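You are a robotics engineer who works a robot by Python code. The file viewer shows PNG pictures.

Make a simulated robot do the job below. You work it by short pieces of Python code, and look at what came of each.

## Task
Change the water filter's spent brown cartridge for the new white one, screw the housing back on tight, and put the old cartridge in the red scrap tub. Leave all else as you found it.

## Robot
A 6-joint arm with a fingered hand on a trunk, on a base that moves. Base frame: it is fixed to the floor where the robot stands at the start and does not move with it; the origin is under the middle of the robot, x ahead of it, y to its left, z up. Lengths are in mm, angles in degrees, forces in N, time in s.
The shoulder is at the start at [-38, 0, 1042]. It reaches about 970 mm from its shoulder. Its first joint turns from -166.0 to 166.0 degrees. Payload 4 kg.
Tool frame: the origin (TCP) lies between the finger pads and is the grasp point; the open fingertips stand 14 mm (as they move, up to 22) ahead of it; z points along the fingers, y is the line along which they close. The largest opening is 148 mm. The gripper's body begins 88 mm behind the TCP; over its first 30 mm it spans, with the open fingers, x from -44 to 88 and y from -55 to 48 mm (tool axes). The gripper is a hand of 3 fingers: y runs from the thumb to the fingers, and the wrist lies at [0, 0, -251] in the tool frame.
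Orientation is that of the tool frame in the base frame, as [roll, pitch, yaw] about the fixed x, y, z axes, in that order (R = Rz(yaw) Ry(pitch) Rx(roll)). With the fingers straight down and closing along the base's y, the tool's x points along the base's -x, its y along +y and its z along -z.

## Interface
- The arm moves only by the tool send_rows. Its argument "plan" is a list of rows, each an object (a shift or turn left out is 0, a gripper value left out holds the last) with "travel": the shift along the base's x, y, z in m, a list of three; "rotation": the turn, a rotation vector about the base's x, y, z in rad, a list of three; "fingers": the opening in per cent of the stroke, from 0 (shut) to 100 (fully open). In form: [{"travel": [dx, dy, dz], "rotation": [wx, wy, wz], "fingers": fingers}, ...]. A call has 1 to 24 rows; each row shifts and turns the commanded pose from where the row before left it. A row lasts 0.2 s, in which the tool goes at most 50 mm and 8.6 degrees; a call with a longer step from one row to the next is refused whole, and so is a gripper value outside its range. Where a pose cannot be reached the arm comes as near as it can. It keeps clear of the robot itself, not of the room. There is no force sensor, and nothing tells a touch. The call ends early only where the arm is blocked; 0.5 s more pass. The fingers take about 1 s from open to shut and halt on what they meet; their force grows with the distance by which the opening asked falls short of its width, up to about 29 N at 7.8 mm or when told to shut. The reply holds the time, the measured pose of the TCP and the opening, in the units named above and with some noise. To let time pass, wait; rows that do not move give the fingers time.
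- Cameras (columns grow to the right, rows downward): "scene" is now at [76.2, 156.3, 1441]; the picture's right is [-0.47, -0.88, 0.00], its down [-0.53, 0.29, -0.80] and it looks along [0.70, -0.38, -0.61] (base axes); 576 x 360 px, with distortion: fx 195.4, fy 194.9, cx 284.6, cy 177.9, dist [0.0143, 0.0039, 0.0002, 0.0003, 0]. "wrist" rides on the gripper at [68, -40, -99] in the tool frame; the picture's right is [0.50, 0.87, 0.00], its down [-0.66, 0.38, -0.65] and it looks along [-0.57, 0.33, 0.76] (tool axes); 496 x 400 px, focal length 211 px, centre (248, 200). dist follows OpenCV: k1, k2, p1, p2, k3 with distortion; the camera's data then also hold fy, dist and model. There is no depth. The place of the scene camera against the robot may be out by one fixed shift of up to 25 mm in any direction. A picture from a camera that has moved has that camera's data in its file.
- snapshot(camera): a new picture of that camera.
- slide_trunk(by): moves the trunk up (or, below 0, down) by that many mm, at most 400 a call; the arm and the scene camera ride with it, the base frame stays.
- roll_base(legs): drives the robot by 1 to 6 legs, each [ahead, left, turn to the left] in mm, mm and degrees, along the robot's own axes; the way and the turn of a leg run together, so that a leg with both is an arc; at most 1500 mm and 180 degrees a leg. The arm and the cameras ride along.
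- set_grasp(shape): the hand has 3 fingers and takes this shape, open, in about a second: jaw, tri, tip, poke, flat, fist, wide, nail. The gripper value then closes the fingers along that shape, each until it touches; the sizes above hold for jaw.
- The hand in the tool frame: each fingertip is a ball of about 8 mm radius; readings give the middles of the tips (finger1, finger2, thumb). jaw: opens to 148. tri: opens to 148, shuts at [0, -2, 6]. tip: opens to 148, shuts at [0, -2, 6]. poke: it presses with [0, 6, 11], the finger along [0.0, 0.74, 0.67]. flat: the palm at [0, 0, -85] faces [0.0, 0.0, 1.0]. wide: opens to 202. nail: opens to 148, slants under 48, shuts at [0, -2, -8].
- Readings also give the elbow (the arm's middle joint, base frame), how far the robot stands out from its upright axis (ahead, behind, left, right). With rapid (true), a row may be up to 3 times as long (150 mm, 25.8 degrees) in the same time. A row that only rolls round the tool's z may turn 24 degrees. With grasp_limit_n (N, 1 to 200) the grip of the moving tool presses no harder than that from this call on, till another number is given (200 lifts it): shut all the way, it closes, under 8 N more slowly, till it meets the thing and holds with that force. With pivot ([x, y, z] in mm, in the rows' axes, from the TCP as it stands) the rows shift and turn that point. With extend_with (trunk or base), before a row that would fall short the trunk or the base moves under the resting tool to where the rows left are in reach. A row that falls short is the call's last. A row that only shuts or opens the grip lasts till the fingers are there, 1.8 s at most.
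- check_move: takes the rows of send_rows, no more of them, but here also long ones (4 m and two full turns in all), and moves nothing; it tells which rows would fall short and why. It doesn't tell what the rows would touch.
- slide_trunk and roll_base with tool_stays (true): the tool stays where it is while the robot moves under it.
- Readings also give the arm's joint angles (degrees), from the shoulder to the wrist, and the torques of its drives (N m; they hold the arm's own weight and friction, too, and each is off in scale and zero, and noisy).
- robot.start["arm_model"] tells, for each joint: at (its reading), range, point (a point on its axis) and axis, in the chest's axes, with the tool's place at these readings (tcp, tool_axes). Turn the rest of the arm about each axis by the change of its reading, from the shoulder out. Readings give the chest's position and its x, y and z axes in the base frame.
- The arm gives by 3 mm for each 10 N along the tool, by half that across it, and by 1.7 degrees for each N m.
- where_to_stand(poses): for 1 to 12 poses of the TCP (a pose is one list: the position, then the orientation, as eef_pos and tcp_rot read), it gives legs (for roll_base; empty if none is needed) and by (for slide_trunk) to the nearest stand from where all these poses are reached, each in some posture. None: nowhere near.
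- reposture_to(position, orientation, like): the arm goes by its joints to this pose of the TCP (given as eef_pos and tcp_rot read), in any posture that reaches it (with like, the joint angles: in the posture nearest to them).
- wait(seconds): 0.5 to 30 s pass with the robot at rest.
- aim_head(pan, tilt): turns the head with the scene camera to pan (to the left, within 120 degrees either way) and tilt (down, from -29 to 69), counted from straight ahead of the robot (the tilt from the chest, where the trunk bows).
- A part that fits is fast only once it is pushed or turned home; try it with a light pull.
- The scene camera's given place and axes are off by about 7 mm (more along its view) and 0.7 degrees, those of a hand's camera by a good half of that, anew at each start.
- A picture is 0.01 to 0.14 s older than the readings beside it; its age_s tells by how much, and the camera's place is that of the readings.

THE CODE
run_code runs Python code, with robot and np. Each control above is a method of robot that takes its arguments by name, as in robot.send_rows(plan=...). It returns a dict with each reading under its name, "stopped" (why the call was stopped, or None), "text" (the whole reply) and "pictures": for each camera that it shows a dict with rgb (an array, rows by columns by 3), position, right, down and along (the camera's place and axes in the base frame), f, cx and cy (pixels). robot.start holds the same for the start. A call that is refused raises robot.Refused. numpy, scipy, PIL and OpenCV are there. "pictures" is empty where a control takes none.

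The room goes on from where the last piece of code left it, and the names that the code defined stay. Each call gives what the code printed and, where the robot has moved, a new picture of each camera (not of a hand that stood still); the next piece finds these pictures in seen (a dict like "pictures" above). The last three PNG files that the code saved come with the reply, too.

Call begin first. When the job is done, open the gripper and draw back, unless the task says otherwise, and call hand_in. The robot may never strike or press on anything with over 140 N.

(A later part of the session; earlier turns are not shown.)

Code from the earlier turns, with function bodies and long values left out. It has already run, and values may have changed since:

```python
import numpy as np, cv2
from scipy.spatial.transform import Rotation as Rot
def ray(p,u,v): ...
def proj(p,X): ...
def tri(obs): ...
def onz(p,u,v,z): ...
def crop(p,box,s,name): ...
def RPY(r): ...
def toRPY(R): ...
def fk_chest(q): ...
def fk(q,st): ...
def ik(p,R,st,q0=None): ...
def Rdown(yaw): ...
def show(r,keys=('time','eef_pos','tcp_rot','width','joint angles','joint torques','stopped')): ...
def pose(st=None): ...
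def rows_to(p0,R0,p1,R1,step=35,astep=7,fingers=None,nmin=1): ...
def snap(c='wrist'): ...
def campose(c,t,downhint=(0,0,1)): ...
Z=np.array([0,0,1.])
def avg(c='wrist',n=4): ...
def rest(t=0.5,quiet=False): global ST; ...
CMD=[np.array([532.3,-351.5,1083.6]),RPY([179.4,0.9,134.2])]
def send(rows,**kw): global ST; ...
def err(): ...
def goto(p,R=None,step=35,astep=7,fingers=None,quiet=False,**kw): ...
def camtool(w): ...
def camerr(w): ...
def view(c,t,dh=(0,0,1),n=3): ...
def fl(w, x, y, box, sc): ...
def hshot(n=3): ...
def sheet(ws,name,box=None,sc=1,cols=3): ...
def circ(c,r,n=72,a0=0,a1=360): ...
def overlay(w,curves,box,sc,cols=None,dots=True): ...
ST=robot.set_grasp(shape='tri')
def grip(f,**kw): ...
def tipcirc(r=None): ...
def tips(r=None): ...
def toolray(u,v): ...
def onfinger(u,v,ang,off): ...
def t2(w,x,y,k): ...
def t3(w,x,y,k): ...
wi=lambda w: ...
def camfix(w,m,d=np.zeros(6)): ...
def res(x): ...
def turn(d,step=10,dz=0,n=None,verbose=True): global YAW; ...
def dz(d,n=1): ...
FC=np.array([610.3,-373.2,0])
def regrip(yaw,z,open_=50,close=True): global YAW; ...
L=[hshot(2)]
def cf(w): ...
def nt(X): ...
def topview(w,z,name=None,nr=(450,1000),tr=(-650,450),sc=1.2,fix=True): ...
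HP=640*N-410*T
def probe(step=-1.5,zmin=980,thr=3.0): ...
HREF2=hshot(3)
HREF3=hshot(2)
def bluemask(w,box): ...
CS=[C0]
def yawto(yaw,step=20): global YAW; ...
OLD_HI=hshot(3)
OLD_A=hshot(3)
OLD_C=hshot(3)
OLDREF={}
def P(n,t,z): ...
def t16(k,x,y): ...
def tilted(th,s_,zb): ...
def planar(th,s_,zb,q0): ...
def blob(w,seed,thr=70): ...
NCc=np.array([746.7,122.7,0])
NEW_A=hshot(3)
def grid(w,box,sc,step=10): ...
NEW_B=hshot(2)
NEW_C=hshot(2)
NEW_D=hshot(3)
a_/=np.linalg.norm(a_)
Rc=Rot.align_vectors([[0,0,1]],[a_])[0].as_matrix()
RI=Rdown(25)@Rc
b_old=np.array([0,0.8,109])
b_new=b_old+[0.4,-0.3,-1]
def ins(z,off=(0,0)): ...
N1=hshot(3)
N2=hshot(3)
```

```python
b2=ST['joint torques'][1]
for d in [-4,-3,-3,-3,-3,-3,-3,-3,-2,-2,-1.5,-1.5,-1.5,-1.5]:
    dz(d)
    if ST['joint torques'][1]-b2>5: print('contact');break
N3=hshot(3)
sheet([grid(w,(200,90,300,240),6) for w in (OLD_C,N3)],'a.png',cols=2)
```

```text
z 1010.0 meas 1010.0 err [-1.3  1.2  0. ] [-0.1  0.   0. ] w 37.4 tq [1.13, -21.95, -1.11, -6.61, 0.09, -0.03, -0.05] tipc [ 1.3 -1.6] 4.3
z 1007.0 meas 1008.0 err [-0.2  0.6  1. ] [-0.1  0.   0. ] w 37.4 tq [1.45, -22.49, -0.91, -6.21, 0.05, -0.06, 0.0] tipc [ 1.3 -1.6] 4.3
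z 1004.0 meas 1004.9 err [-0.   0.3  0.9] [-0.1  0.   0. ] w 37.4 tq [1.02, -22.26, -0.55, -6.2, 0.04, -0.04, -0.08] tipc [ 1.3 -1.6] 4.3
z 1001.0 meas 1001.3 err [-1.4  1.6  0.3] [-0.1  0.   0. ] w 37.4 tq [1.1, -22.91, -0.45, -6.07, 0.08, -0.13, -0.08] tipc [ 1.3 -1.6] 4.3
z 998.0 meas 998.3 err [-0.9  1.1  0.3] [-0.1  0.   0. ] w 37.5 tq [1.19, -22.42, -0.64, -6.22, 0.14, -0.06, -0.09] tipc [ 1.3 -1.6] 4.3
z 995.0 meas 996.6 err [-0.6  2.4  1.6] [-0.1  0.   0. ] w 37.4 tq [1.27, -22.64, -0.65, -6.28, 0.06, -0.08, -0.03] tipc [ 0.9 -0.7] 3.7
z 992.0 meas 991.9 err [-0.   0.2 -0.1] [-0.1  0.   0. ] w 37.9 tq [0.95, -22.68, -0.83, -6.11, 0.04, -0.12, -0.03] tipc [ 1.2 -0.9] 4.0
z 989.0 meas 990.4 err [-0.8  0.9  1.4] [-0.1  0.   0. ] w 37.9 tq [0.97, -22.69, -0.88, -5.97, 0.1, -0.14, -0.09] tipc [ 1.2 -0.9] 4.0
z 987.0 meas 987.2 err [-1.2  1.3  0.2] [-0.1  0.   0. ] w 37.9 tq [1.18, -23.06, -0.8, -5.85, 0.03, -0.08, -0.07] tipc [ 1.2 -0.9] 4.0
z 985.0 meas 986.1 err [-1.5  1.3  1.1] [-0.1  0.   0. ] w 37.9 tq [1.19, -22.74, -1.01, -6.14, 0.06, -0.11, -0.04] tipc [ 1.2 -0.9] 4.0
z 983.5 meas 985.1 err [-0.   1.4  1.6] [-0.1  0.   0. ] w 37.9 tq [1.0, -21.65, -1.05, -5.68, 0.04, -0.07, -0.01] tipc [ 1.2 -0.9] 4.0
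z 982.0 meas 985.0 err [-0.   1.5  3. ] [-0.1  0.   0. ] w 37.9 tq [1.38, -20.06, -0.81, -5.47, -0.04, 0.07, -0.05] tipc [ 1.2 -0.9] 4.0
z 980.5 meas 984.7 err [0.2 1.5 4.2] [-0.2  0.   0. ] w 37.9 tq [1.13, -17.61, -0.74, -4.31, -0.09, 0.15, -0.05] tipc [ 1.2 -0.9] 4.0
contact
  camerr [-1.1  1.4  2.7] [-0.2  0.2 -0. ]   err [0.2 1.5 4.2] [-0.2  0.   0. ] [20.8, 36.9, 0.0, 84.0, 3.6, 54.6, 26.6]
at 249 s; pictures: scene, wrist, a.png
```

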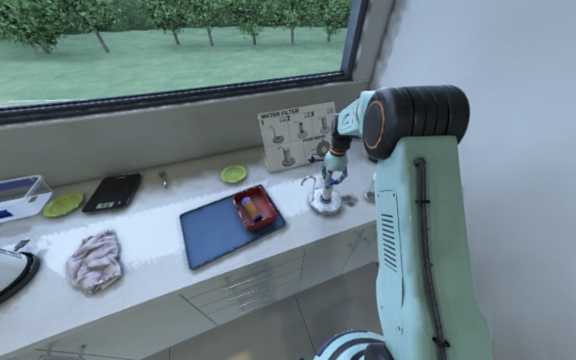

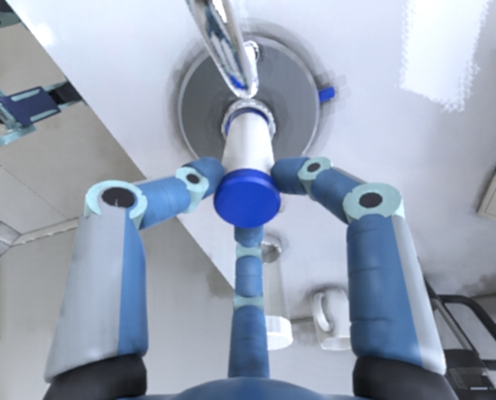

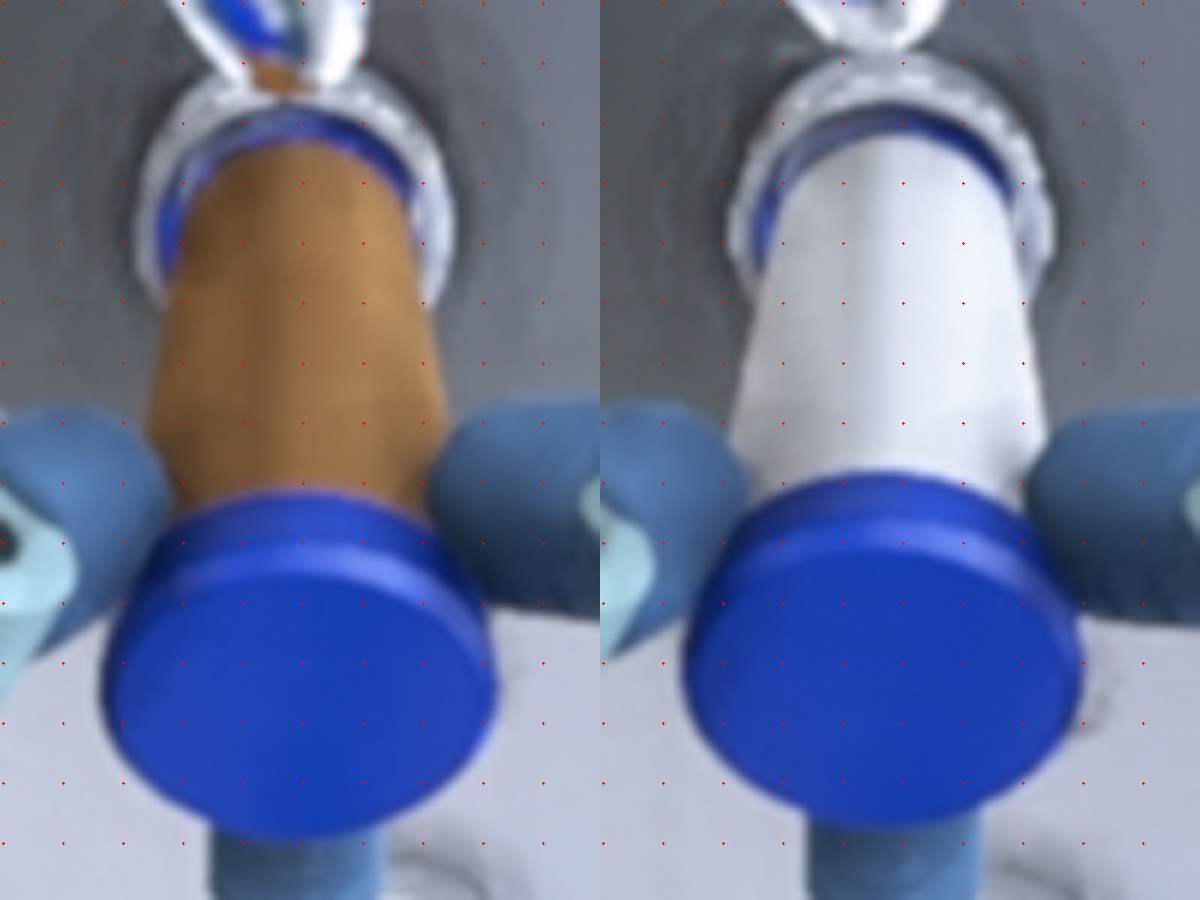

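```python
dz(-2);dz(5)
send([{'fingers':f} for f in (22,25,28,32,37,42)]);rest(quiet=True);tips()
goto(FC+985*Z,Rdown(25));N4=hshot(3)
goto(FC+1015*Z,Rdown(25),step=12,quiet=True);N5=hshot(3)
goto(FC+1060*Z,Rdown(25),step=20,quiet=True);N6=hshot(3)
for a,b,sd in ((OLD_A,N4,205),(OLD_HI,N5,175),(CS[1],N6,143)):print(blob(a,(248,sd),75),'\n',blob(b,(248,sd),75))
sheet([grid(w,(205,75,295,240),3) for w in (OLD_A,N4,OLD_HI,N5,CS[1],N6)],'a.png',cols=6)
```

```text
z 978.5 meas 983.7 err [-0.3  1.9  5.2] [-0.2 -0.1  0. ] w 37.9 tq [1.22, -14.61, -1.12, -3.46, -0.17, 0.1, -0.01] tipc [ 1.2 -0.9] 4.0
z 983.5 meas 984.2 err [-0.7  1.8  0.7] [-0.1  0.   0. ] w 37.9 tq [1.69, -21.95, -0.58, -5.43, -0.03, -0.12, -0.11] tipc [ 1.2 -0.9] 4.0
width 61.4 tips [[33.7, 18.5, 6.4], [-33.4, 20.6, 5.7], [0.5, -39.4, 5.5]] centre [-0.5 -0.4] rad 39.0 base off [-0.6  0.1]
err [-0.1  0.1  0.7] [-0.  -0.1  0.1] | time: 252.9; eef_pos: [610.2, -373.1, 985.7]; tcp_rot: [179.9, -0.1, 25.1]; width: 61.4; joint angles: [20.2, 36.2, 0.0, 84.8, 2.4, 53.8, 28.0]; joint torques: [0.68, -22.21, -0.84, -5.8, 0.0, 0.03, -0.03]; stopped: None
  camerr [-1.1  1.7  1.9] [ 0.1  0.1 -0.1]   err [-0.2  0.1  0.7] [-0.  -0.1  0.1] [20.2, 36.2, 0.0, 84.8, 2.4, 53.9, 28.0]
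  camerr [-0.7  1.1  0.6] [ 0.1  0.1 -0.1]   err [-0.8  0.2  0.2] [-0.  -0.1  0.1] [20.3, 34.0, 0.0, 83.6, 2.3, 57.3, 28.0]
  camerr [1.5 0.9 0.1] [-0.   0.1 -0.1]   err [0.9 2.8 0. ] [-0.  -0.1  0.1] [20.3, 31.2, 0.0, 80.6, 2.2, 63.2, 28.3]
{'l': np.float64(218.12), 'r': np.float64(281.88), 't': np.float64(170.88), 'b': np.float64(228.62), 'cu': np.float64(249.8), 'cv': np.float64(199.98)} 
 {'l': np.float64(218.38), 'r': np.float64(282.38), 't': np.float64(169.88), 'b': np.float64(227.12), 'cu': np.float64(250.26), 'cv': np.float64(198.85)}
{'l': np.float64(222.12), 'r': np.float64(276.12), 't': np.float64(145.12), 'b': np.float64(195.88), 'cu': np.float64(249.59), 'cv': np.float64(170.9)} 
 {'l': np.float64(222.38), 'r': np.float64(276.88), 't': np.float64(145.38), 'b': np.float64(196.38), 'cu': np.float64(249.96), 'cv': np.float64(171.24)}
{'l': np.float64(227.38), 'r': np.float64(271.38), 't': np.float64(120.12), 'b': np.float64(164.62), 'cu': np.float64(249.19), 'cv': np.float64(142.68)} 
 {'l': np.float64(227.12), 'r': np.float64(270.88), 't': np.float64(121.38), 'b': np.float64(165.62), 'cu': np.float64(248.89), 'cv': np.float64(143.58)}
at 256 s; pictures: scene, wrist, a.png
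```

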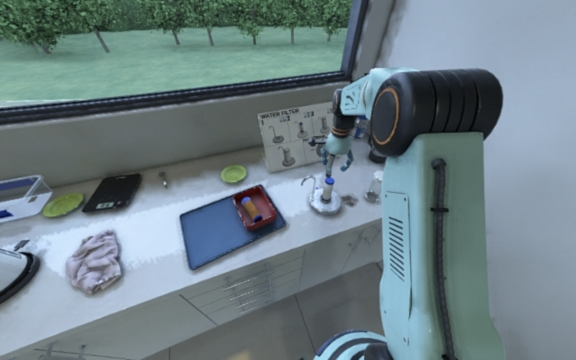

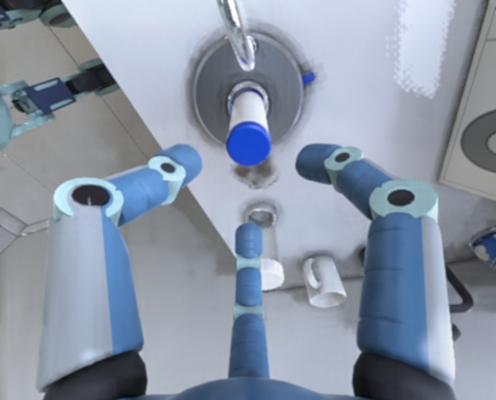

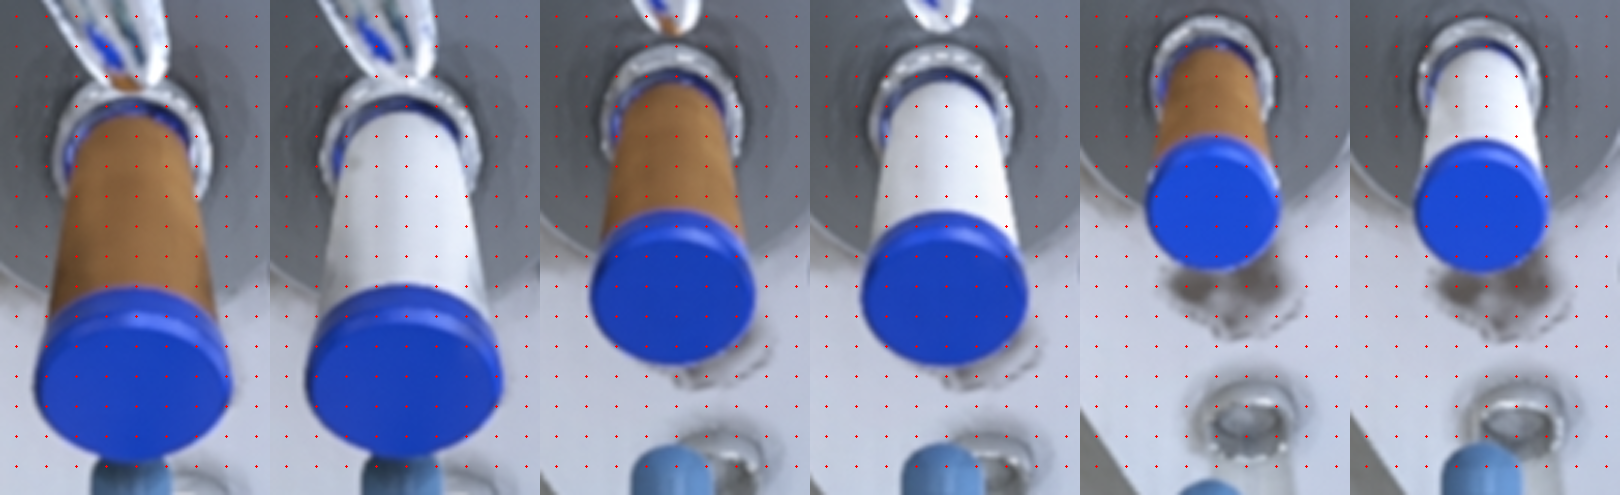

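```python
goto(FC+1110*Z,Rdown(25),step=25,quiet=True);yawto(115);grip(60)
goto(HP+1110*Z,Rdown(115),step=25,quiet=True)
goto(HP+1060*Z,Rdown(115),step=20);M0=hshot(3)
goto(HP+1010*Z,Rdown(115),step=20,quiet=True)
goto(HP+988*Z,Rdown(115),step=8);M1=hshot(3);tips()
sheet([grid(w,(190,65,310,245),3.4) for w in (HREF3,M0,HREF2,M1)],'a.png',cols=4)
```

```text
width 88.3 tips [[45.0, 26.6, 6.5], [-45.1, 26.2, 5.5], [0.2, -51.5, 6.0]] centre [0.1 0.5] rad 52.0 base off [0.4 0.3]
err [-1.   1.4  0.4] [-0.1 -0.  -0.1] | time: 262.8; eef_pos: [505.2, -565.6, 1060.4]; tcp_rot: [-180.0, 0.1, 114.9]; width: 88.2; joint angles: [40.7, 43.1, 0.0, 60.5, 3.7, 72.2, -82.2]; joint torques: [2.21, -24.03, -0.83, -6.13, 0.01, -0.07, -0.06]; stopped: None
  camerr [-1.1  2.1  0.2] [-0.3  0.1 -0.1]   err [-1.1  1.4  0.1] [-0.1 -0.  -0.1] [40.7, 43.1, 0.0, 60.6, 3.7, 72.1, -82.2]
err [-1.9  2.2  0.3] [-0.1 -0.  -0.1] | time: 265.3; eef_pos: [504.3, -564.8, 988.3]; tcp_rot: [-180.0, 0.1, 114.9]; width: 88.2; joint angles: [40.2, 46.8, 0.0, 65.7, 3.9, 63.3, -82.4]; joint torques: [2.05, -24.89, -0.85, -5.8, 0.01, -0.07, -0.04]; stopped: None
  camerr [-1.1  3.5  0.1] [-0.2  0.  -0. ]   err [-1.9  2.1  0.6] [-0.1 -0.  -0.1] [40.2, 46.8, 0.0, 65.7, 3.9, 63.3, -82.4]
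width 88.2 tips [[45.0, 26.6, 6.5], [-45.1, 26.2, 5.5], [0.2, -51.5, 6.0]] centre [0.1 0.5] rad 52.0 base off [0.4 0.3]
at 266 s; pictures: scene, wrist, a.png
```

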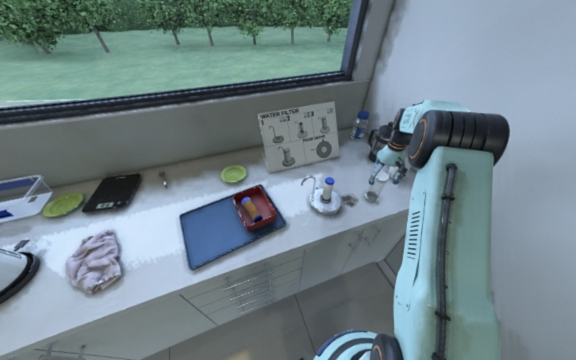

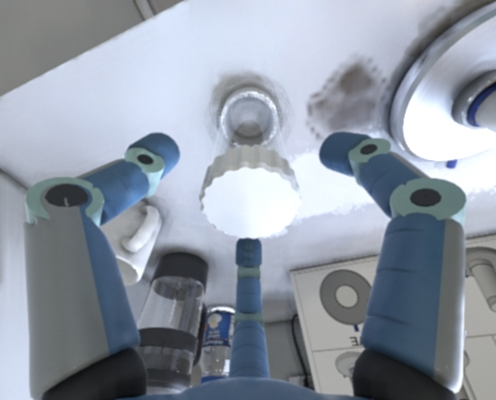

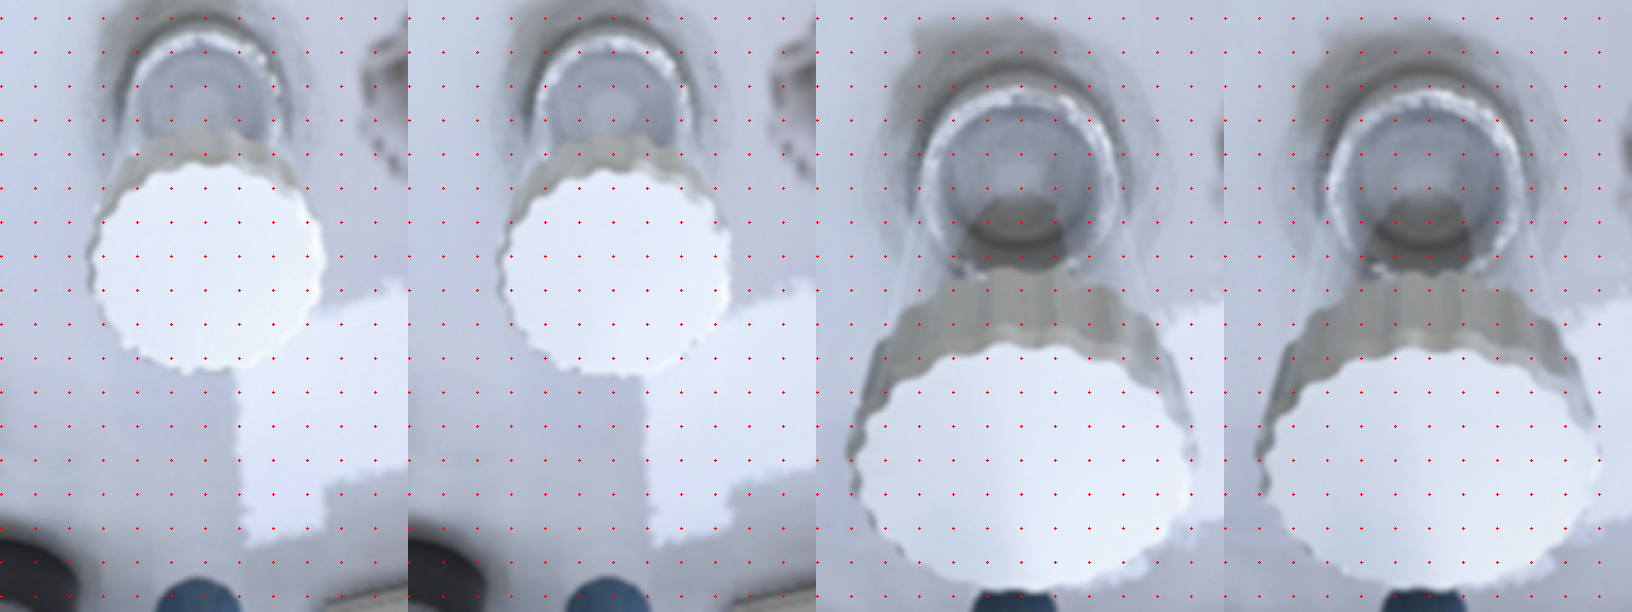

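```python
goto(HP+[0.9,0.2,988],quiet=True)
grip(43);rest(quiet=True);tips()
grip(0,grasp_limit_n=4)
grip(0,grasp_limit_n=200)
dz(3);dz(10,2)
goto(HP+1120*Z,step=20);M2=hshot(3);tips()
sheet([grid(w,(190,65,310,245),5) for w in (L[-1],M2)],'a.png',cols=2)
```

```text
width 62.8 tips [[33.8, 19.9, 6.0], [-33.8, 19.1, 5.8], [-0.1, -40.0, 6.1]] centre [ 0.2 -0.6] rad 39.4 base off [-0.7 -0.1]
width 63.8 tips [[34.7, 20.0, 5.3], [-33.8, 19.1, 5.8], [-0.1, -40.0, 6.1]] centre [ 0.7 -0.4] rad 39.6 base off [-0.6  0.5]
width 54.0 tips [[31.4, 18.4, 5.7], [-30.0, 17.9, 6.1], [0.4, -34.5, 5.9]] centre [0.8 0.8] rad 35.3 base off [0.3 1.1]
width 52.4 tips [[28.7, 16.5, 5.2], [-28.6, 17.0, 5.4], [0.6, -32.1, 4.9]] centre [-0.1  0.7] rad 32.8 base off [0.7 0.2]
z 991.0 meas 991.3 err [-0.8  3.1  0.3] [-0.1 -0.  -0.1] w 52.4 tq [1.85, -25.4, -0.53, -6.81, 0.06, 0.07, -0.03] tipc [-0.1  0.7] 5.2
z 1001.0 meas 1003.0 err [0.1 0.7 2. ] [-0.1 -0.  -0.1] w 52.4 tq [1.99, -24.87, -0.62, -6.51, 0.01, 0.01, -0.04] tipc [-0.1  0.7] 5.2
err [-0.7  2.1 -0.3] [-0.1 -0.  -0.1] | time: 272.6; eef_pos: [505.5, -564.9, 1119.7]; tcp_rot: [-180.0, 0.1, 114.9]; width: 52.6; joint angles: [40.9, 41.4, 0.0, 53.8, 3.5, 80.6, -81.9]; joint torques: [2.12, -25.12, -1.09, -6.67, 0.08, 0.01, -0.05]; stopped: None
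  camerr [-1.   3.2 -0.7] [-0.2  0.1 -0.1]   err [-0.9  2.3 -0.1] [-0.1 -0.  -0.1] [40.9, 41.4, 0.0, 53.8, 3.5, 80.6, -81.9]
width 52.6 tips [[28.9, 17.0, 5.1], [-28.6, 17.0, 5.4], [0.6, -32.1, 4.9]] centre [0.1 0.9] rad 33.0 base off [0.7 0.5]
at 273 s; pictures: scene, wrist, a.png
```

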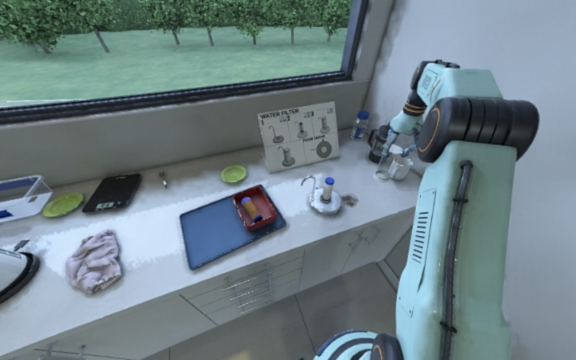

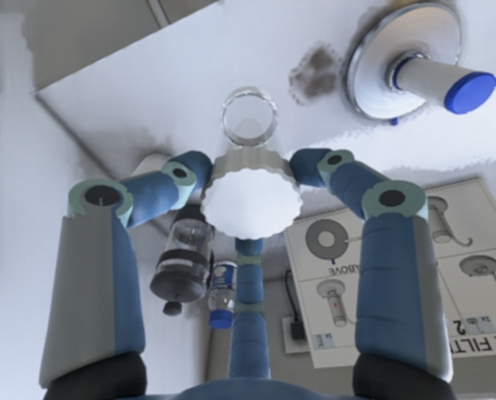

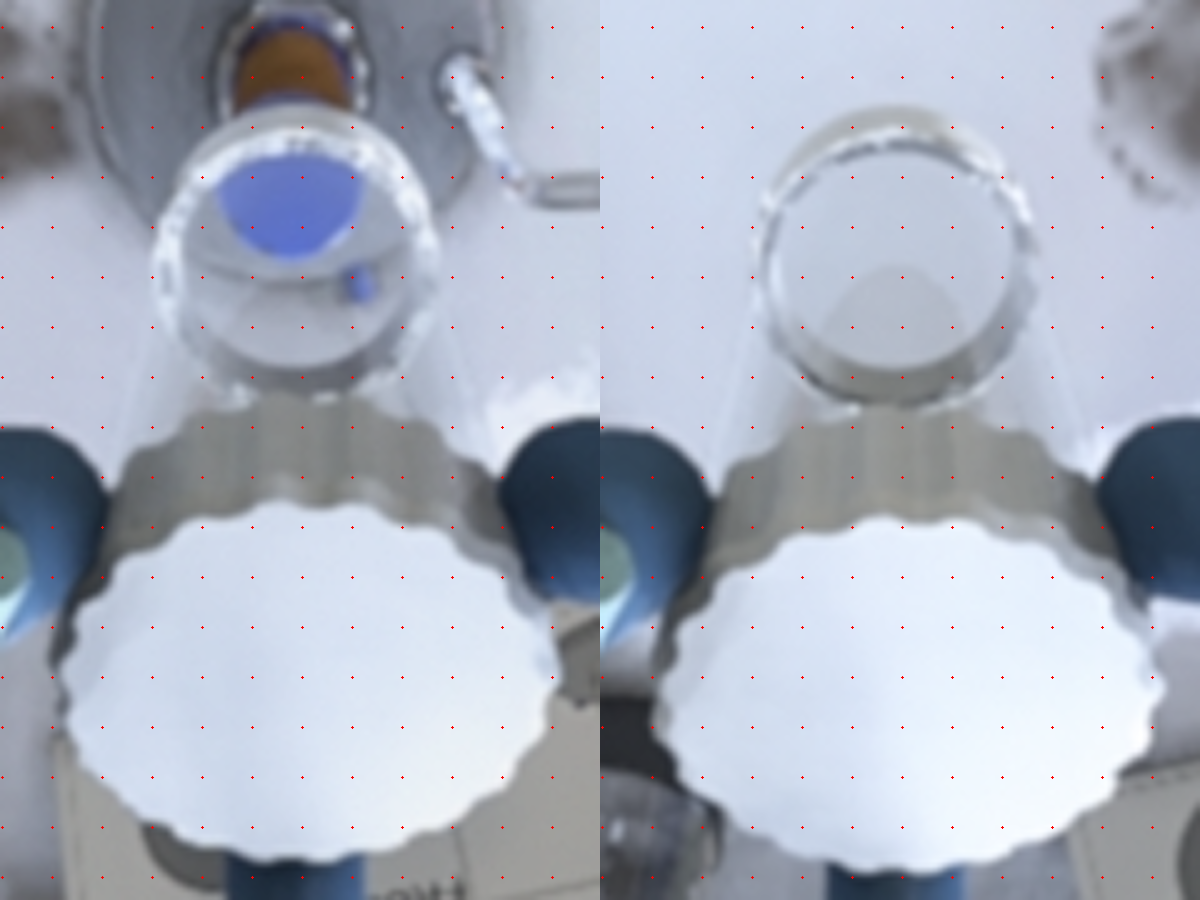

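```python
goto((FC+HP)/2+1178*Z,Rdown(115),step=20,quiet=True)
goto(FC+1183*Z,Rdown(115),step=20);M3=hshot(3)
goto(FC+1148*Z,Rdown(115),step=12);M4=hshot(3)
sheet([grid(w,(205,60,295,160),7) for w in (L[6],M3,L[5],M4)],'a.png',cols=2)
```

```text
err [-1.9  1.4  1.2] [-0.2  0.  -0.1] | time: 276.6; eef_pos: [608.4, -371.8, 1184.2]; tcp_rot: [-179.9, 0.2, 114.9]; width: 52.6; joint angles: [20.7, 26.5, 0.0, 67.7, 1.7, 80.6, -61.4]; joint torques: [1.67, -20.03, -0.45, -7.0, 0.05, -0.03, -0.07]; stopped: None
  camerr [-1.3  2.  -0.6] [-0.2  0.  -0. ]   err [-2.   0.9  1.1] [-0.1 -0.  -0.1] [20.8, 26.6, 0.0, 67.6, 1.8, 80.6, -61.5]
err [-1.9  2.4  0. ] [-0.1 -0.  -0.1] | time: 277.9; eef_pos: [608.4, -370.8, 1148.0]; tcp_rot: [-180.0, 0.1, 114.9]; width: 52.6; joint angles: [20.6, 27.1, 0.0, 72.6, 1.9, 75.1, -61.5]; joint torques: [1.5, -21.47, -0.65, -6.86, 0.07, -0.04, -0.12]; stopped: None
  camerr [-1.1  2.3  0.1] [-0.3 -0.  -0. ]   err [-2.1  2.3 -0.1] [-0.1 -0.  -0.1] [20.6, 27.1, 0.0, 72.6, 1.9, 75.1, -61.5]
at 278 s; pictures: scene, wrist, a.png
```

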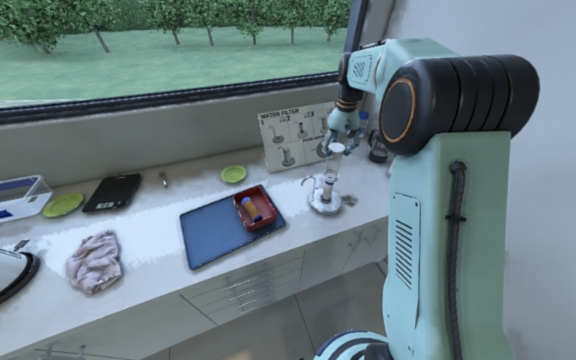

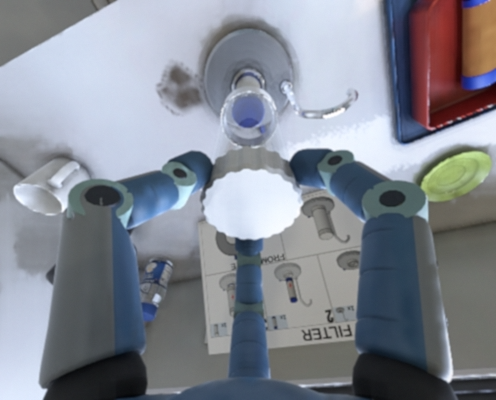

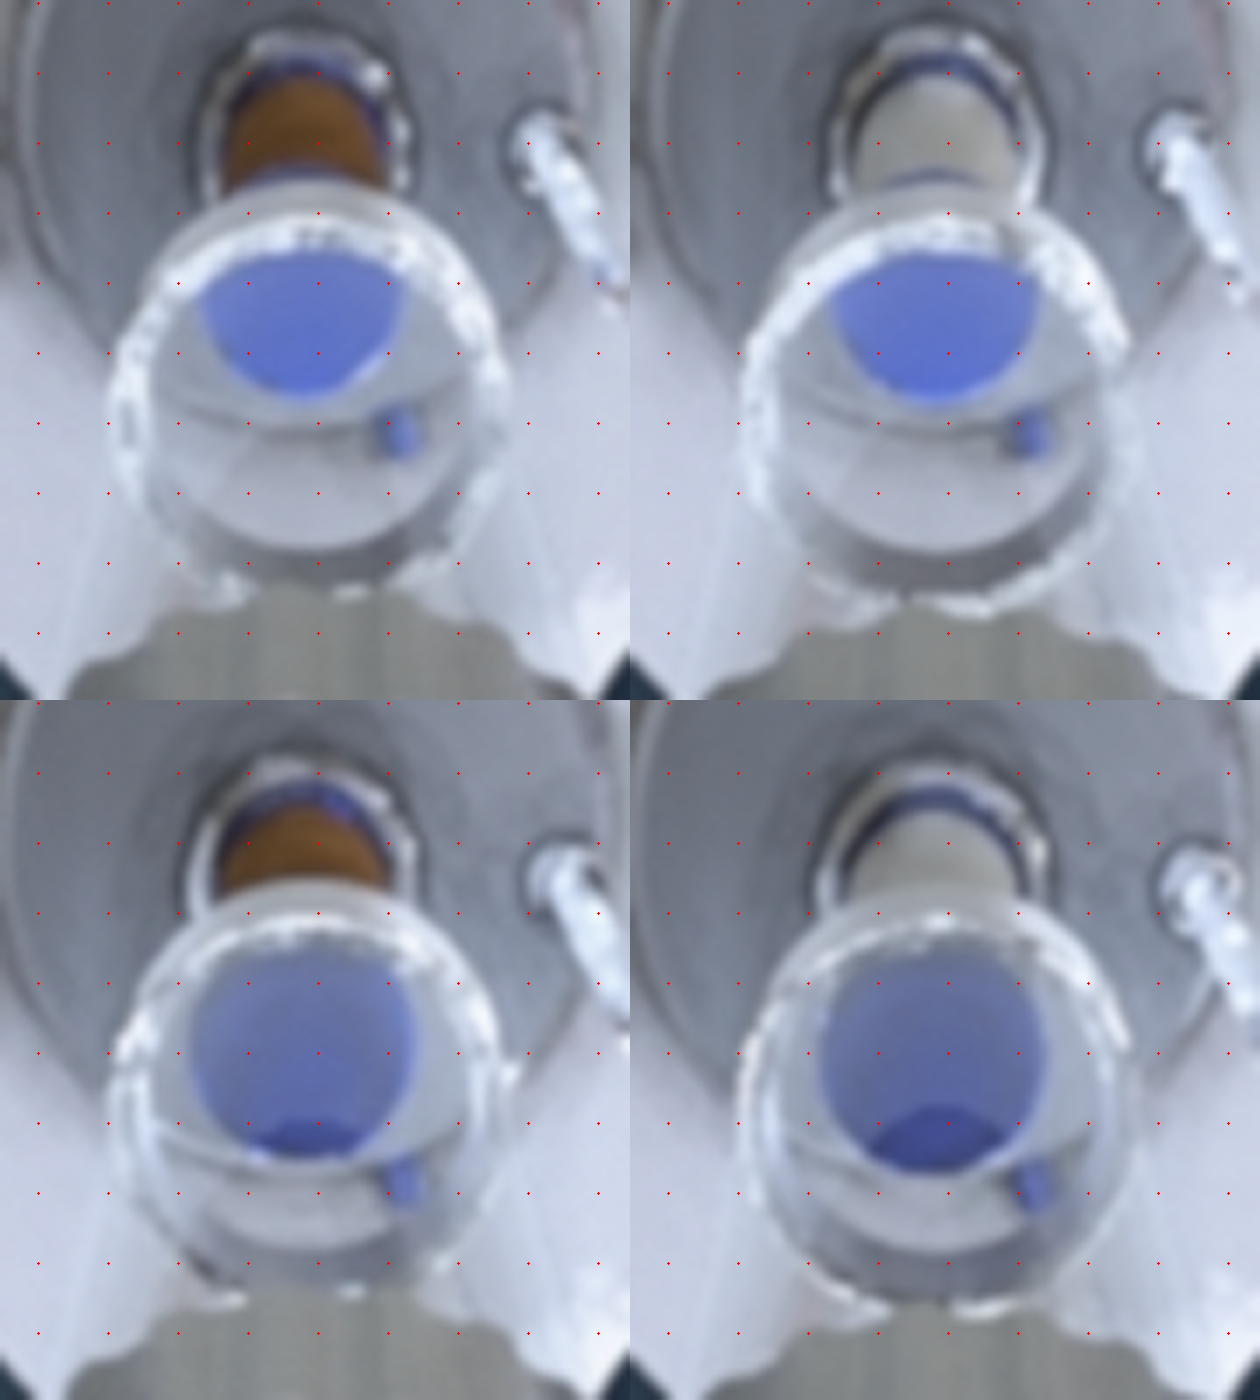

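```python
FC2=FC+[0.5,-0.4,0]
goto(FC2+1120*Z,step=8)
goto(FC2+1048*Z,step=12);M5=hshot(3)
yawto(145,10)
goto(FC2+1034*Z,Rdown(145),step=7)
b2=np.mean([rest(quiet=True)['joint torques'][1] for _ in range(2)])
for d in [-2,-2,-2,-2,-2,-2,-1.5,-1.5,-1.5,-1.5,-1.5]:
    dz(d)
    if ST['joint torques'][1]-b2>2.5: print('contact');break
M6=hshot(3)
sheet([grid(w,(205,60,295,160),5) for w in (L[2],M5,M6)],'a.png',cols=3)
```

```text
err [-2.2  0.8  0.9] [-0.1 -0.  -0.1] | time: 279.7; eef_pos: [608.6, -372.8, 1120.9]; tcp_rot: [-180.0, 0.1, 114.9]; width: 52.4; joint angles: [20.6, 28.0, 0.0, 75.7, 1.9, 71.1, -61.7]; joint torques: [0.57, -20.76, -0.86, -6.54, -0.04, -0.13, -0.06]; stopped: None
err [-1.4  0.9  2.4] [-0.1 -0.  -0.1] | time: 281.2; eef_pos: [609.4, -372.7, 1050.4]; tcp_rot: [-180.0, 0.1, 114.9]; width: 52.0; joint angles: [20.3, 31.5, 0.0, 82.0, 2.0, 61.3, -61.8]; joint torques: [1.23, -21.31, -0.51, -6.31, -0.01, -0.09, -0.02]; stopped: None
  camerr [-2.6  2.5  0. ] [-0.2  0.  -0.1]   err [-1.3  0.8  2.4] [-0.1 -0.  -0.1] [20.3, 31.5, 0.0, 82.0, 2.0, 61.3, -61.8]
err [-0.6  0.9 -0.8] [-0.1 -0.  -0.1] | time: 283.4; eef_pos: [610.2, -372.7, 1033.2]; tcp_rot: [-179.9, 0.1, 144.9]; width: 52.0; joint angles: [20.3, 32.6, 0.0, 82.7, 2.1, 59.5, -91.8]; joint torques: [1.09, -21.32, -0.57, -6.28, 0.02, -0.11, -0.02]; stopped: None
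z 1032.0 meas 1032.2 err [-1.1  0.8  0.2] [-0.1 -0.  -0.1] w 52.2 tq [1.02, -21.72, -0.81, -6.48, 0.02, 0.03, -0.06] tipc [0.2 1.7] 5.0
z 1030.0 meas 1030.1 err [-1.6  2.   0.1] [-0.1 -0.  -0.1] w 51.7 tq [1.25, -21.92, -0.63, -6.15, 0.05, -0.12, -0.09] tipc [0.2 1.7] 5.0
z 1028.0 meas 1027.6 err [-0.7  1.2 -0.4] [-0.1 -0.  -0.1] w 51.7 tq [0.75, -21.8, -0.63, -6.21, 0.04, -0.11, -0.03] tipc [0.2 1.7] 5.0
z 1026.0 meas 1026.2 err [-1.   1.5  0.2] [-0.1 -0.  -0.1] w 51.7 tq [1.01, -21.93, -1.1, -6.22, -0.01, -0.09, -0.09] tipc [0.2 1.7] 5.0
z 1024.0 meas 1024.1 err [-0.4  1.9  0.1] [-0.1 -0.  -0.1] w 51.7 tq [1.08, -21.55, -0.76, -6.17, 0.01, -0.1, -0.07] tipc [0.2 1.7] 5.0
z 1022.0 meas 1021.3 err [-1.5  1.  -0.7] [-0.1 -0.  -0.1] w 51.7 tq [1.0, -22.07, -0.83, -6.16, 0.0, -0.04, -0.06] tipc [0.2 1.7] 5.0
z 1020.5 meas 1020.7 err [-0.1  0.1  0.2] [-0.1 -0.  -0.1] w 51.7 tq [1.41, -21.61, -0.87, -6.68, 0.14, 0.02, -0.09] tipc [0.2 1.7] 5.0
z 1019.0 meas 1018.1 err [-1.1  0.9 -0.9] [-0.1 -0.  -0.1] w 51.7 tq [0.67, -22.34, -0.77, -6.39, 0.01, -0.05, 0.01] tipc [0.2 1.7] 5.0
z 1017.5 meas 1017.7 err [-1.1  0.9  0.2] [-0.1 -0.  -0.1] w 51.7 tq [1.09, -21.78, -0.86, -6.42, 0.12, 0.0, -0.1] tipc [0.2 1.7] 5.0
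z 1016.0 meas 1017.7 err [-2.6  0.   1.7] [-0.2 -0.1 -0.1] w 52.1 tq [-2.41, -20.77, -0.76, -5.63, 0.86, 0.39, -0.05] tipc [0.4 1.3] 5.4
z 1014.5 meas 1017.4 err [-2.3  0.   2.9] [-0.3 -0.1 -0.2] w 52.0 tq [-2.56, -18.9, -0.92, -5.0, 0.89, -0.01, -0.06] tipc [0.4 1.3] 5.4
contact
  camerr [-1.5  1.2  1.5] [-0.4 -0.1 -0.2]   err [-2.3  0.   2.9] [-0.3 -0.1 -0.2] [20.2, 33.8, 0.0, 83.5, 2.0, 57.3, -91.6]
at 291 s; pictures: scene, wrist, a.png
```

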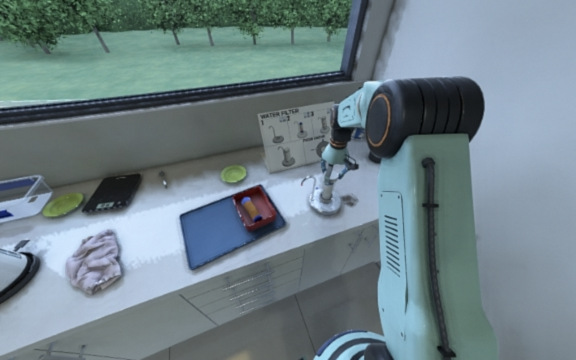

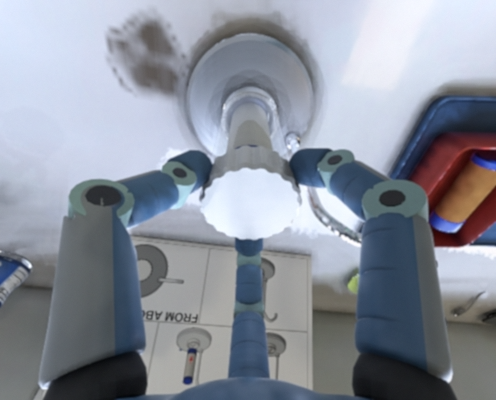

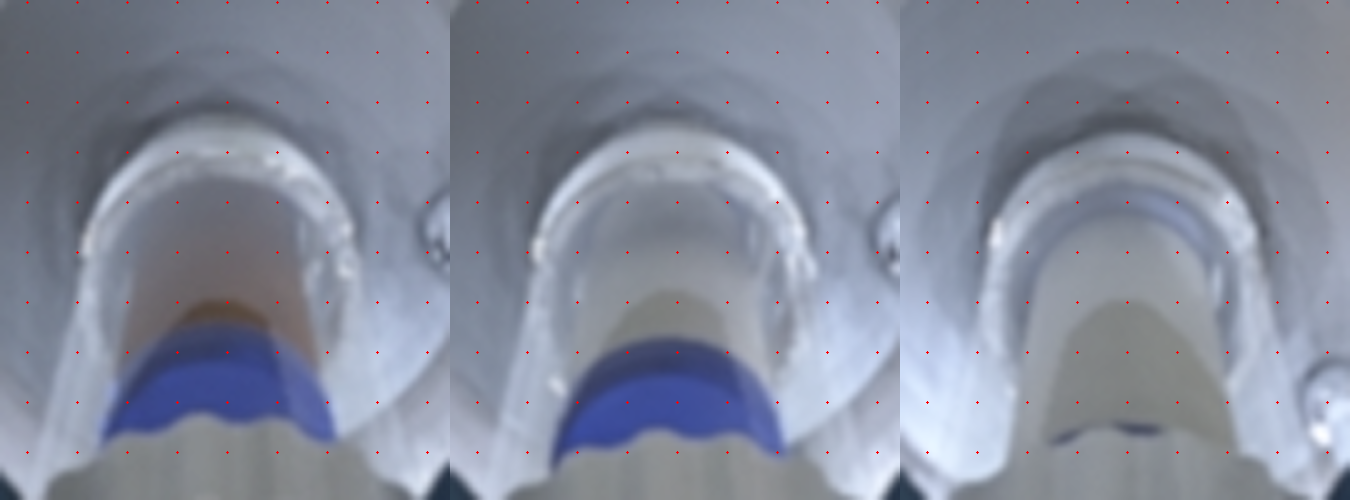

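```python
goto(CMD[0]+[-0.8,-1.0,1.0])
TOT=0
for i in range(8):
    r=turn(-30,step=10,dz=-0.25);TOT+=30
    if abs(r['joint torques'][6])>0.4: print('stiff',TOT);break
dz(3);dz(2.5)
```

```text
err [-1.8  0.8  2. ] [-0.3 -0.  -0.1] | time: 291.6; eef_pos: [608.2, -373.8, 1017.5]; tcp_rot: [-179.8, 0.2, 144.9]; width: 52.2; joint angles: [20.3, 33.7, 0.0, 83.7, 2.1, 57.3, -91.7]; joint torques: [0.36, -20.43, -0.76, -4.8, 0.34, 0.39, -0.14]; stopped: None
yaw 115 z 1015.2 err [-2.3  1.   2. ] [-0.3  0.1 -0.2] w 52.0 tq [0.96, -19.85, -0.92, -5.25, 0.21, 0.09, 0.02] tipc [0.1 1.9] 5.5
yaw 85 z 1015.0 err [-2.2  2.7  1.7] [-0.1  0.3 -0.3] w 52.0 tq [1.07, -19.66, -0.63, -5.3, 0.16, -0.02, 0.05] tipc [0.1 1.9] 5.5
yaw 55 z 1014.7 err [-2.1  3.2  1.7] [ 0.2  0.1 -0.1] w 51.8 tq [2.67, -18.76, -0.79, -5.05, -0.2, -0.37, -0.06] tipc [0.1 1.9] 5.5
yaw 25 z 1014.5 err [-1.1  2.5  2.7] [ 0.4 -0.   0. ] w 51.8 tq [2.47, -19.82, -0.67, -5.03, -0.27, 0.02, 0.03] tipc [0.1 1.9] 5.5
yaw -5 z 1014.2 err [-0.9  3.3  2.7] [ 0.4 -0.2  0.1] w 52.2 tq [4.18, -18.62, -0.56, -4.34, -0.75, -0.01, 0.02] tipc [1.1 1.3] 5.4
yaw -35 z 1014.0 err [0.4 3.3 1. ] [ 0.  -0.1 -0.5] w 52.2 tq [3.56, -19.89, -0.75, -4.7, -0.8, 0.1, 0.05] tipc [0.6 1. ] 5.0
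yaw -65 z 1013.7 err [0.7 3.  1. ] [ 0.  -0.3 -0.1] w 52.2 tq [4.52, -18.01, -0.74, -3.54, -0.76, 0.53, 0.0] tipc [0.7 1.2] 5.0
yaw -95 z 1013.5 err [0.6 1.9 1.1] [ 0.  -0.6 -0.4] w 52.4 tq [3.74, -17.64, -0.35, -3.67, -0.77, 0.59, 0.07] tipc [0.7 1.2] 5.0
z 1016.5 meas 1014.9 err [ 0.7  1.9 -1.6] [ 0.1 -0.5 -0.4] w 52.4 tq [4.09, -21.98, -0.83, -5.48, -0.75, 0.65, -0.03] tipc [0.7 1.2] 5.0
z 1019.0 meas 1015.9 err [ 1.3  1.8 -3.1] [ 0.3 -0.3 -0.3] w 51.7 tq [4.06, -25.9, -0.64, -6.8, -0.69, 0.45, 0.0] tipc [0.7 1.2] 5.0
at 301 s; pictures: scene, wrist
```

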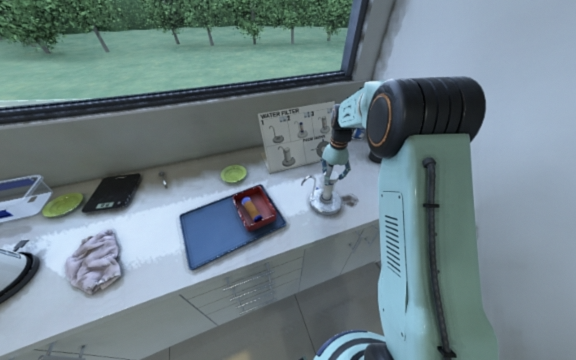

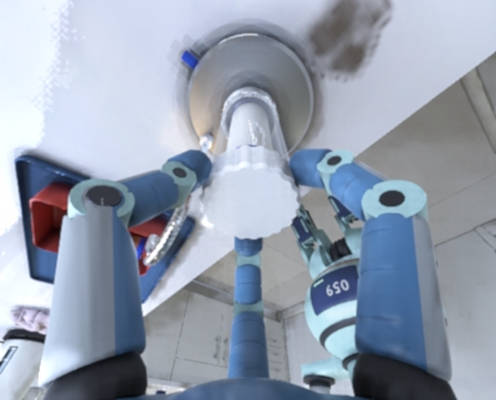

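```python
dz(-3.7)
FC=np.array([610.2,-373.4,0])
for z in (1017,1015):
    regrip(145,z)
    for i in range(8):
        r=turn(-30,step=10,dz=-0.25-(0.7 if i==0 else 0));TOT+=30
        if abs(r['joint torques'][6])>0.35: print('stiff',TOT);break
    else: continue
    break
print(TOT)
```

```text
z 1015.3 meas 1015.7 err [1.1 1.9 0.4] [ 0.1 -0.4 -0.3] w 51.7 tq [3.61, -21.97, -0.8, -4.97, -0.7, 0.97, -0.03] tipc [0.7 1.2] 5.0
width 75.8 tips [[39.5, 23.6, 5.2], [-39.2, 23.2, 5.8], [-0.1, -46.1, 6.6]] centre [ 0.3 -0.2] rad 45.9 base off [ 0.2 -0.3]
err [-0.8  1.9 -0.6] [-0.   0.  -0.1] | time: 306.6; eef_pos: [609.4, -371.5, 1016.4]; tcp_rot: [-180.0, 0.0, 144.9]; width: 75.1; joint angles: [20.1, 33.7, 0.0, 83.7, 2.1, 57.3, -91.8]; joint torques: [1.12, -22.02, -0.97, -6.01, -0.04, 0.0, -0.02]; stopped: None
width 53.8 tips [[27.4, 17.0, 5.2], [-29.0, 17.0, 5.2], [0.2, -33.6, 5.6]] centre [-0.8 -0.5] rad 33.2 base off [ 0.4 -0.8]
err [-0.9  1.6 -1.1] [-0.1  0.1 -0.1] [-0.95, -24.49, -0.76, -6.58, 0.37, 0.35, 0.07]
yaw 115 z 1016.0 err [-1.   1.7  0.1] [-0.2  0.2  0.1] w 53.8 tq [-0.96, -23.05, -0.97, -7.26, 0.52, -0.01, 0.02] tipc [-0.2 -0.1] 5.4
yaw 85 z 1015.8 err [-1.1  1.9  0.1] [-0.2  0.1 -0.1] w 53.7 tq [-0.41, -22.5, -0.52, -6.05, 0.6, 0.59, -0.03] tipc [-0.4 -0.1] 4.9
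yaw 55 z 1015.5 err [-1.   1.5  0.1] [-0.1  0.2 -0.1] w 53.7 tq [0.71, -22.71, -1.13, -5.7, 0.23, 0.49, -0.09] tipc [-0.1  0.1] 4.9
yaw 25 z 1015.3 err [-0.5  1.  -0.7] [ 0.1  0.  -0. ] w 53.7 tq [0.57, -22.81, -0.6, -5.65, 0.3, 0.38, 0.06] tipc [ 0.9 -0.6] 5.1
yaw -5 z 1015.0 err [-0.6  0.9 -0.6] [ 0.2 -0.  -0.2] w 53.7 tq [0.1, -23.07, -0.53, -5.98, 0.34, 0.41, -0.02] tipc [ 0.8 -1.2] 5.2
yaw -35 z 1014.8 err [-0.8  1.  -0.6] [ 0.2 -0.1 -0.4] w 53.7 tq [-1.4, -23.33, -0.64, -5.44, 0.62, 0.46, -0.01] tipc [ 0.8 -1.2] 5.2
yaw -65 z 1014.5 err [-0.7  0.9 -0.5] [ 0.  -0.3  0. ] w 53.8 tq [-1.27, -23.15, -0.73, -5.09, 0.71, 0.39, -0.01] tipc [ 0.8 -1.2] 5.2
yaw -95 z 1014.3 err [-0.9  1.2 -0.6] [-0.  -0.3 -0. ] w 53.8 tq [-1.14, -21.61, -0.96, -5.39, 0.59, 0.38, -0.02] tipc [ 0.3 -0.8] 5.3
width 75.0 tips [[38.5, 22.3, 6.1], [-39.9, 22.4, 4.6], [0.8, -44.8, 5.1]] centre [-0.7  0.2] rad 45.0 base off [-0.1  0.7]
err [-1.1  1.9  0.9] [-0.1 -0.2 -0.2] | time: 322.8; eef_pos: [609.1, -371.5, 1015.9]; tcp_rot: [-180.0, 0.2, 144.8]; width: 75.0; joint angles: [20.2, 33.7, 0.0, 84.1, 2.2, 56.9, -91.7]; joint torques: [1.08, -21.97, -0.56, -5.78, -0.03, -0.12, -0.08]; stopped: None
width 54.6 tips [[27.4, 16.7, 5.6], [-31.1, 17.5, 4.8], [0.2, -34.2, 5.1]] centre [-2.1 -0.3] rad 34.0 base off [ 1.6 -1.4]
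err [-1.4  1.8  0.5] [-0.1 -0.2 -0.2] [1.25, -22.93, -0.73, -6.53, -0.03, -0.17, -0.08]
yaw 115 z 1014.0 err [-0.9  2.6  0.6] [-0.4 -0.2 -0.1] w 54.3 tq [1.42, -21.61, -0.61, -6.87, -0.1, -0.3, -0.05] tipc [-1.5 -0.1] 5.1
yaw 85 z 1013.8 err [-0.4  2.7  0.5] [-0.3  0.  -0.1] w 54.3 tq [3.3, -21.52, -0.33, -6.17, -0.44, -0.1, -0.05] tipc [-1.5 -0.1] 5.1
yaw 55 z 1013.5 err [ 0.4  2.1 -0.9] [-0.2  0.   0. ] w 54.8 tq [3.13, -19.7, -0.7, -4.99, -0.45, 0.36, 0.09] tipc [-1.5 -0.1] 5.1
yaw 25 z 1013.3 err [ 0.7  1.7 -0.9] [-0.2 -0.1 -0. ] w 54.8 tq [2.68, -19.54, -0.8, -3.87, -0.39, 0.98, -0.04] tipc [-1.5 -0.1] 5.1
yaw -5 z 1013.0 err [0.4 1.5 1. ] [-0.2  0.1 -0.2] w 54.8 tq [2.81, -19.69, -0.75, -4.13, -0.37, 0.83, 0.0] tipc [-1.5 -0.1] 5.1
yaw -35 z 1012.8 err [0.5 1.2 0.4] [-0.3 -0.   0.1] w 54.8 tq [0.93, -20.22, -0.55, -3.69, -0.03, 0.75, -0.11] tipc [-1.5 -0.1] 5.1
yaw -65 z 1012.5 err [-0.3 -0.2 -0.3] [-0.1 -0.  -0.2] w 54.8 tq [-0.8, -20.22, -0.68, -4.03, 0.41, 0.73, -0.05] tipc [-2.3  0.1] 5.3
yaw -95 z 1012.3 err [-1.4  0.6  1.2] [-0.2 -0.2 -0.4] w 54.8 tq [-0.82, -20.24, -0.42, -3.97, 0.54, 0.75, -0.04] tipc [-1.7 -0.3] 5.3
720
at 332 s; pictures: scene, wrist
```

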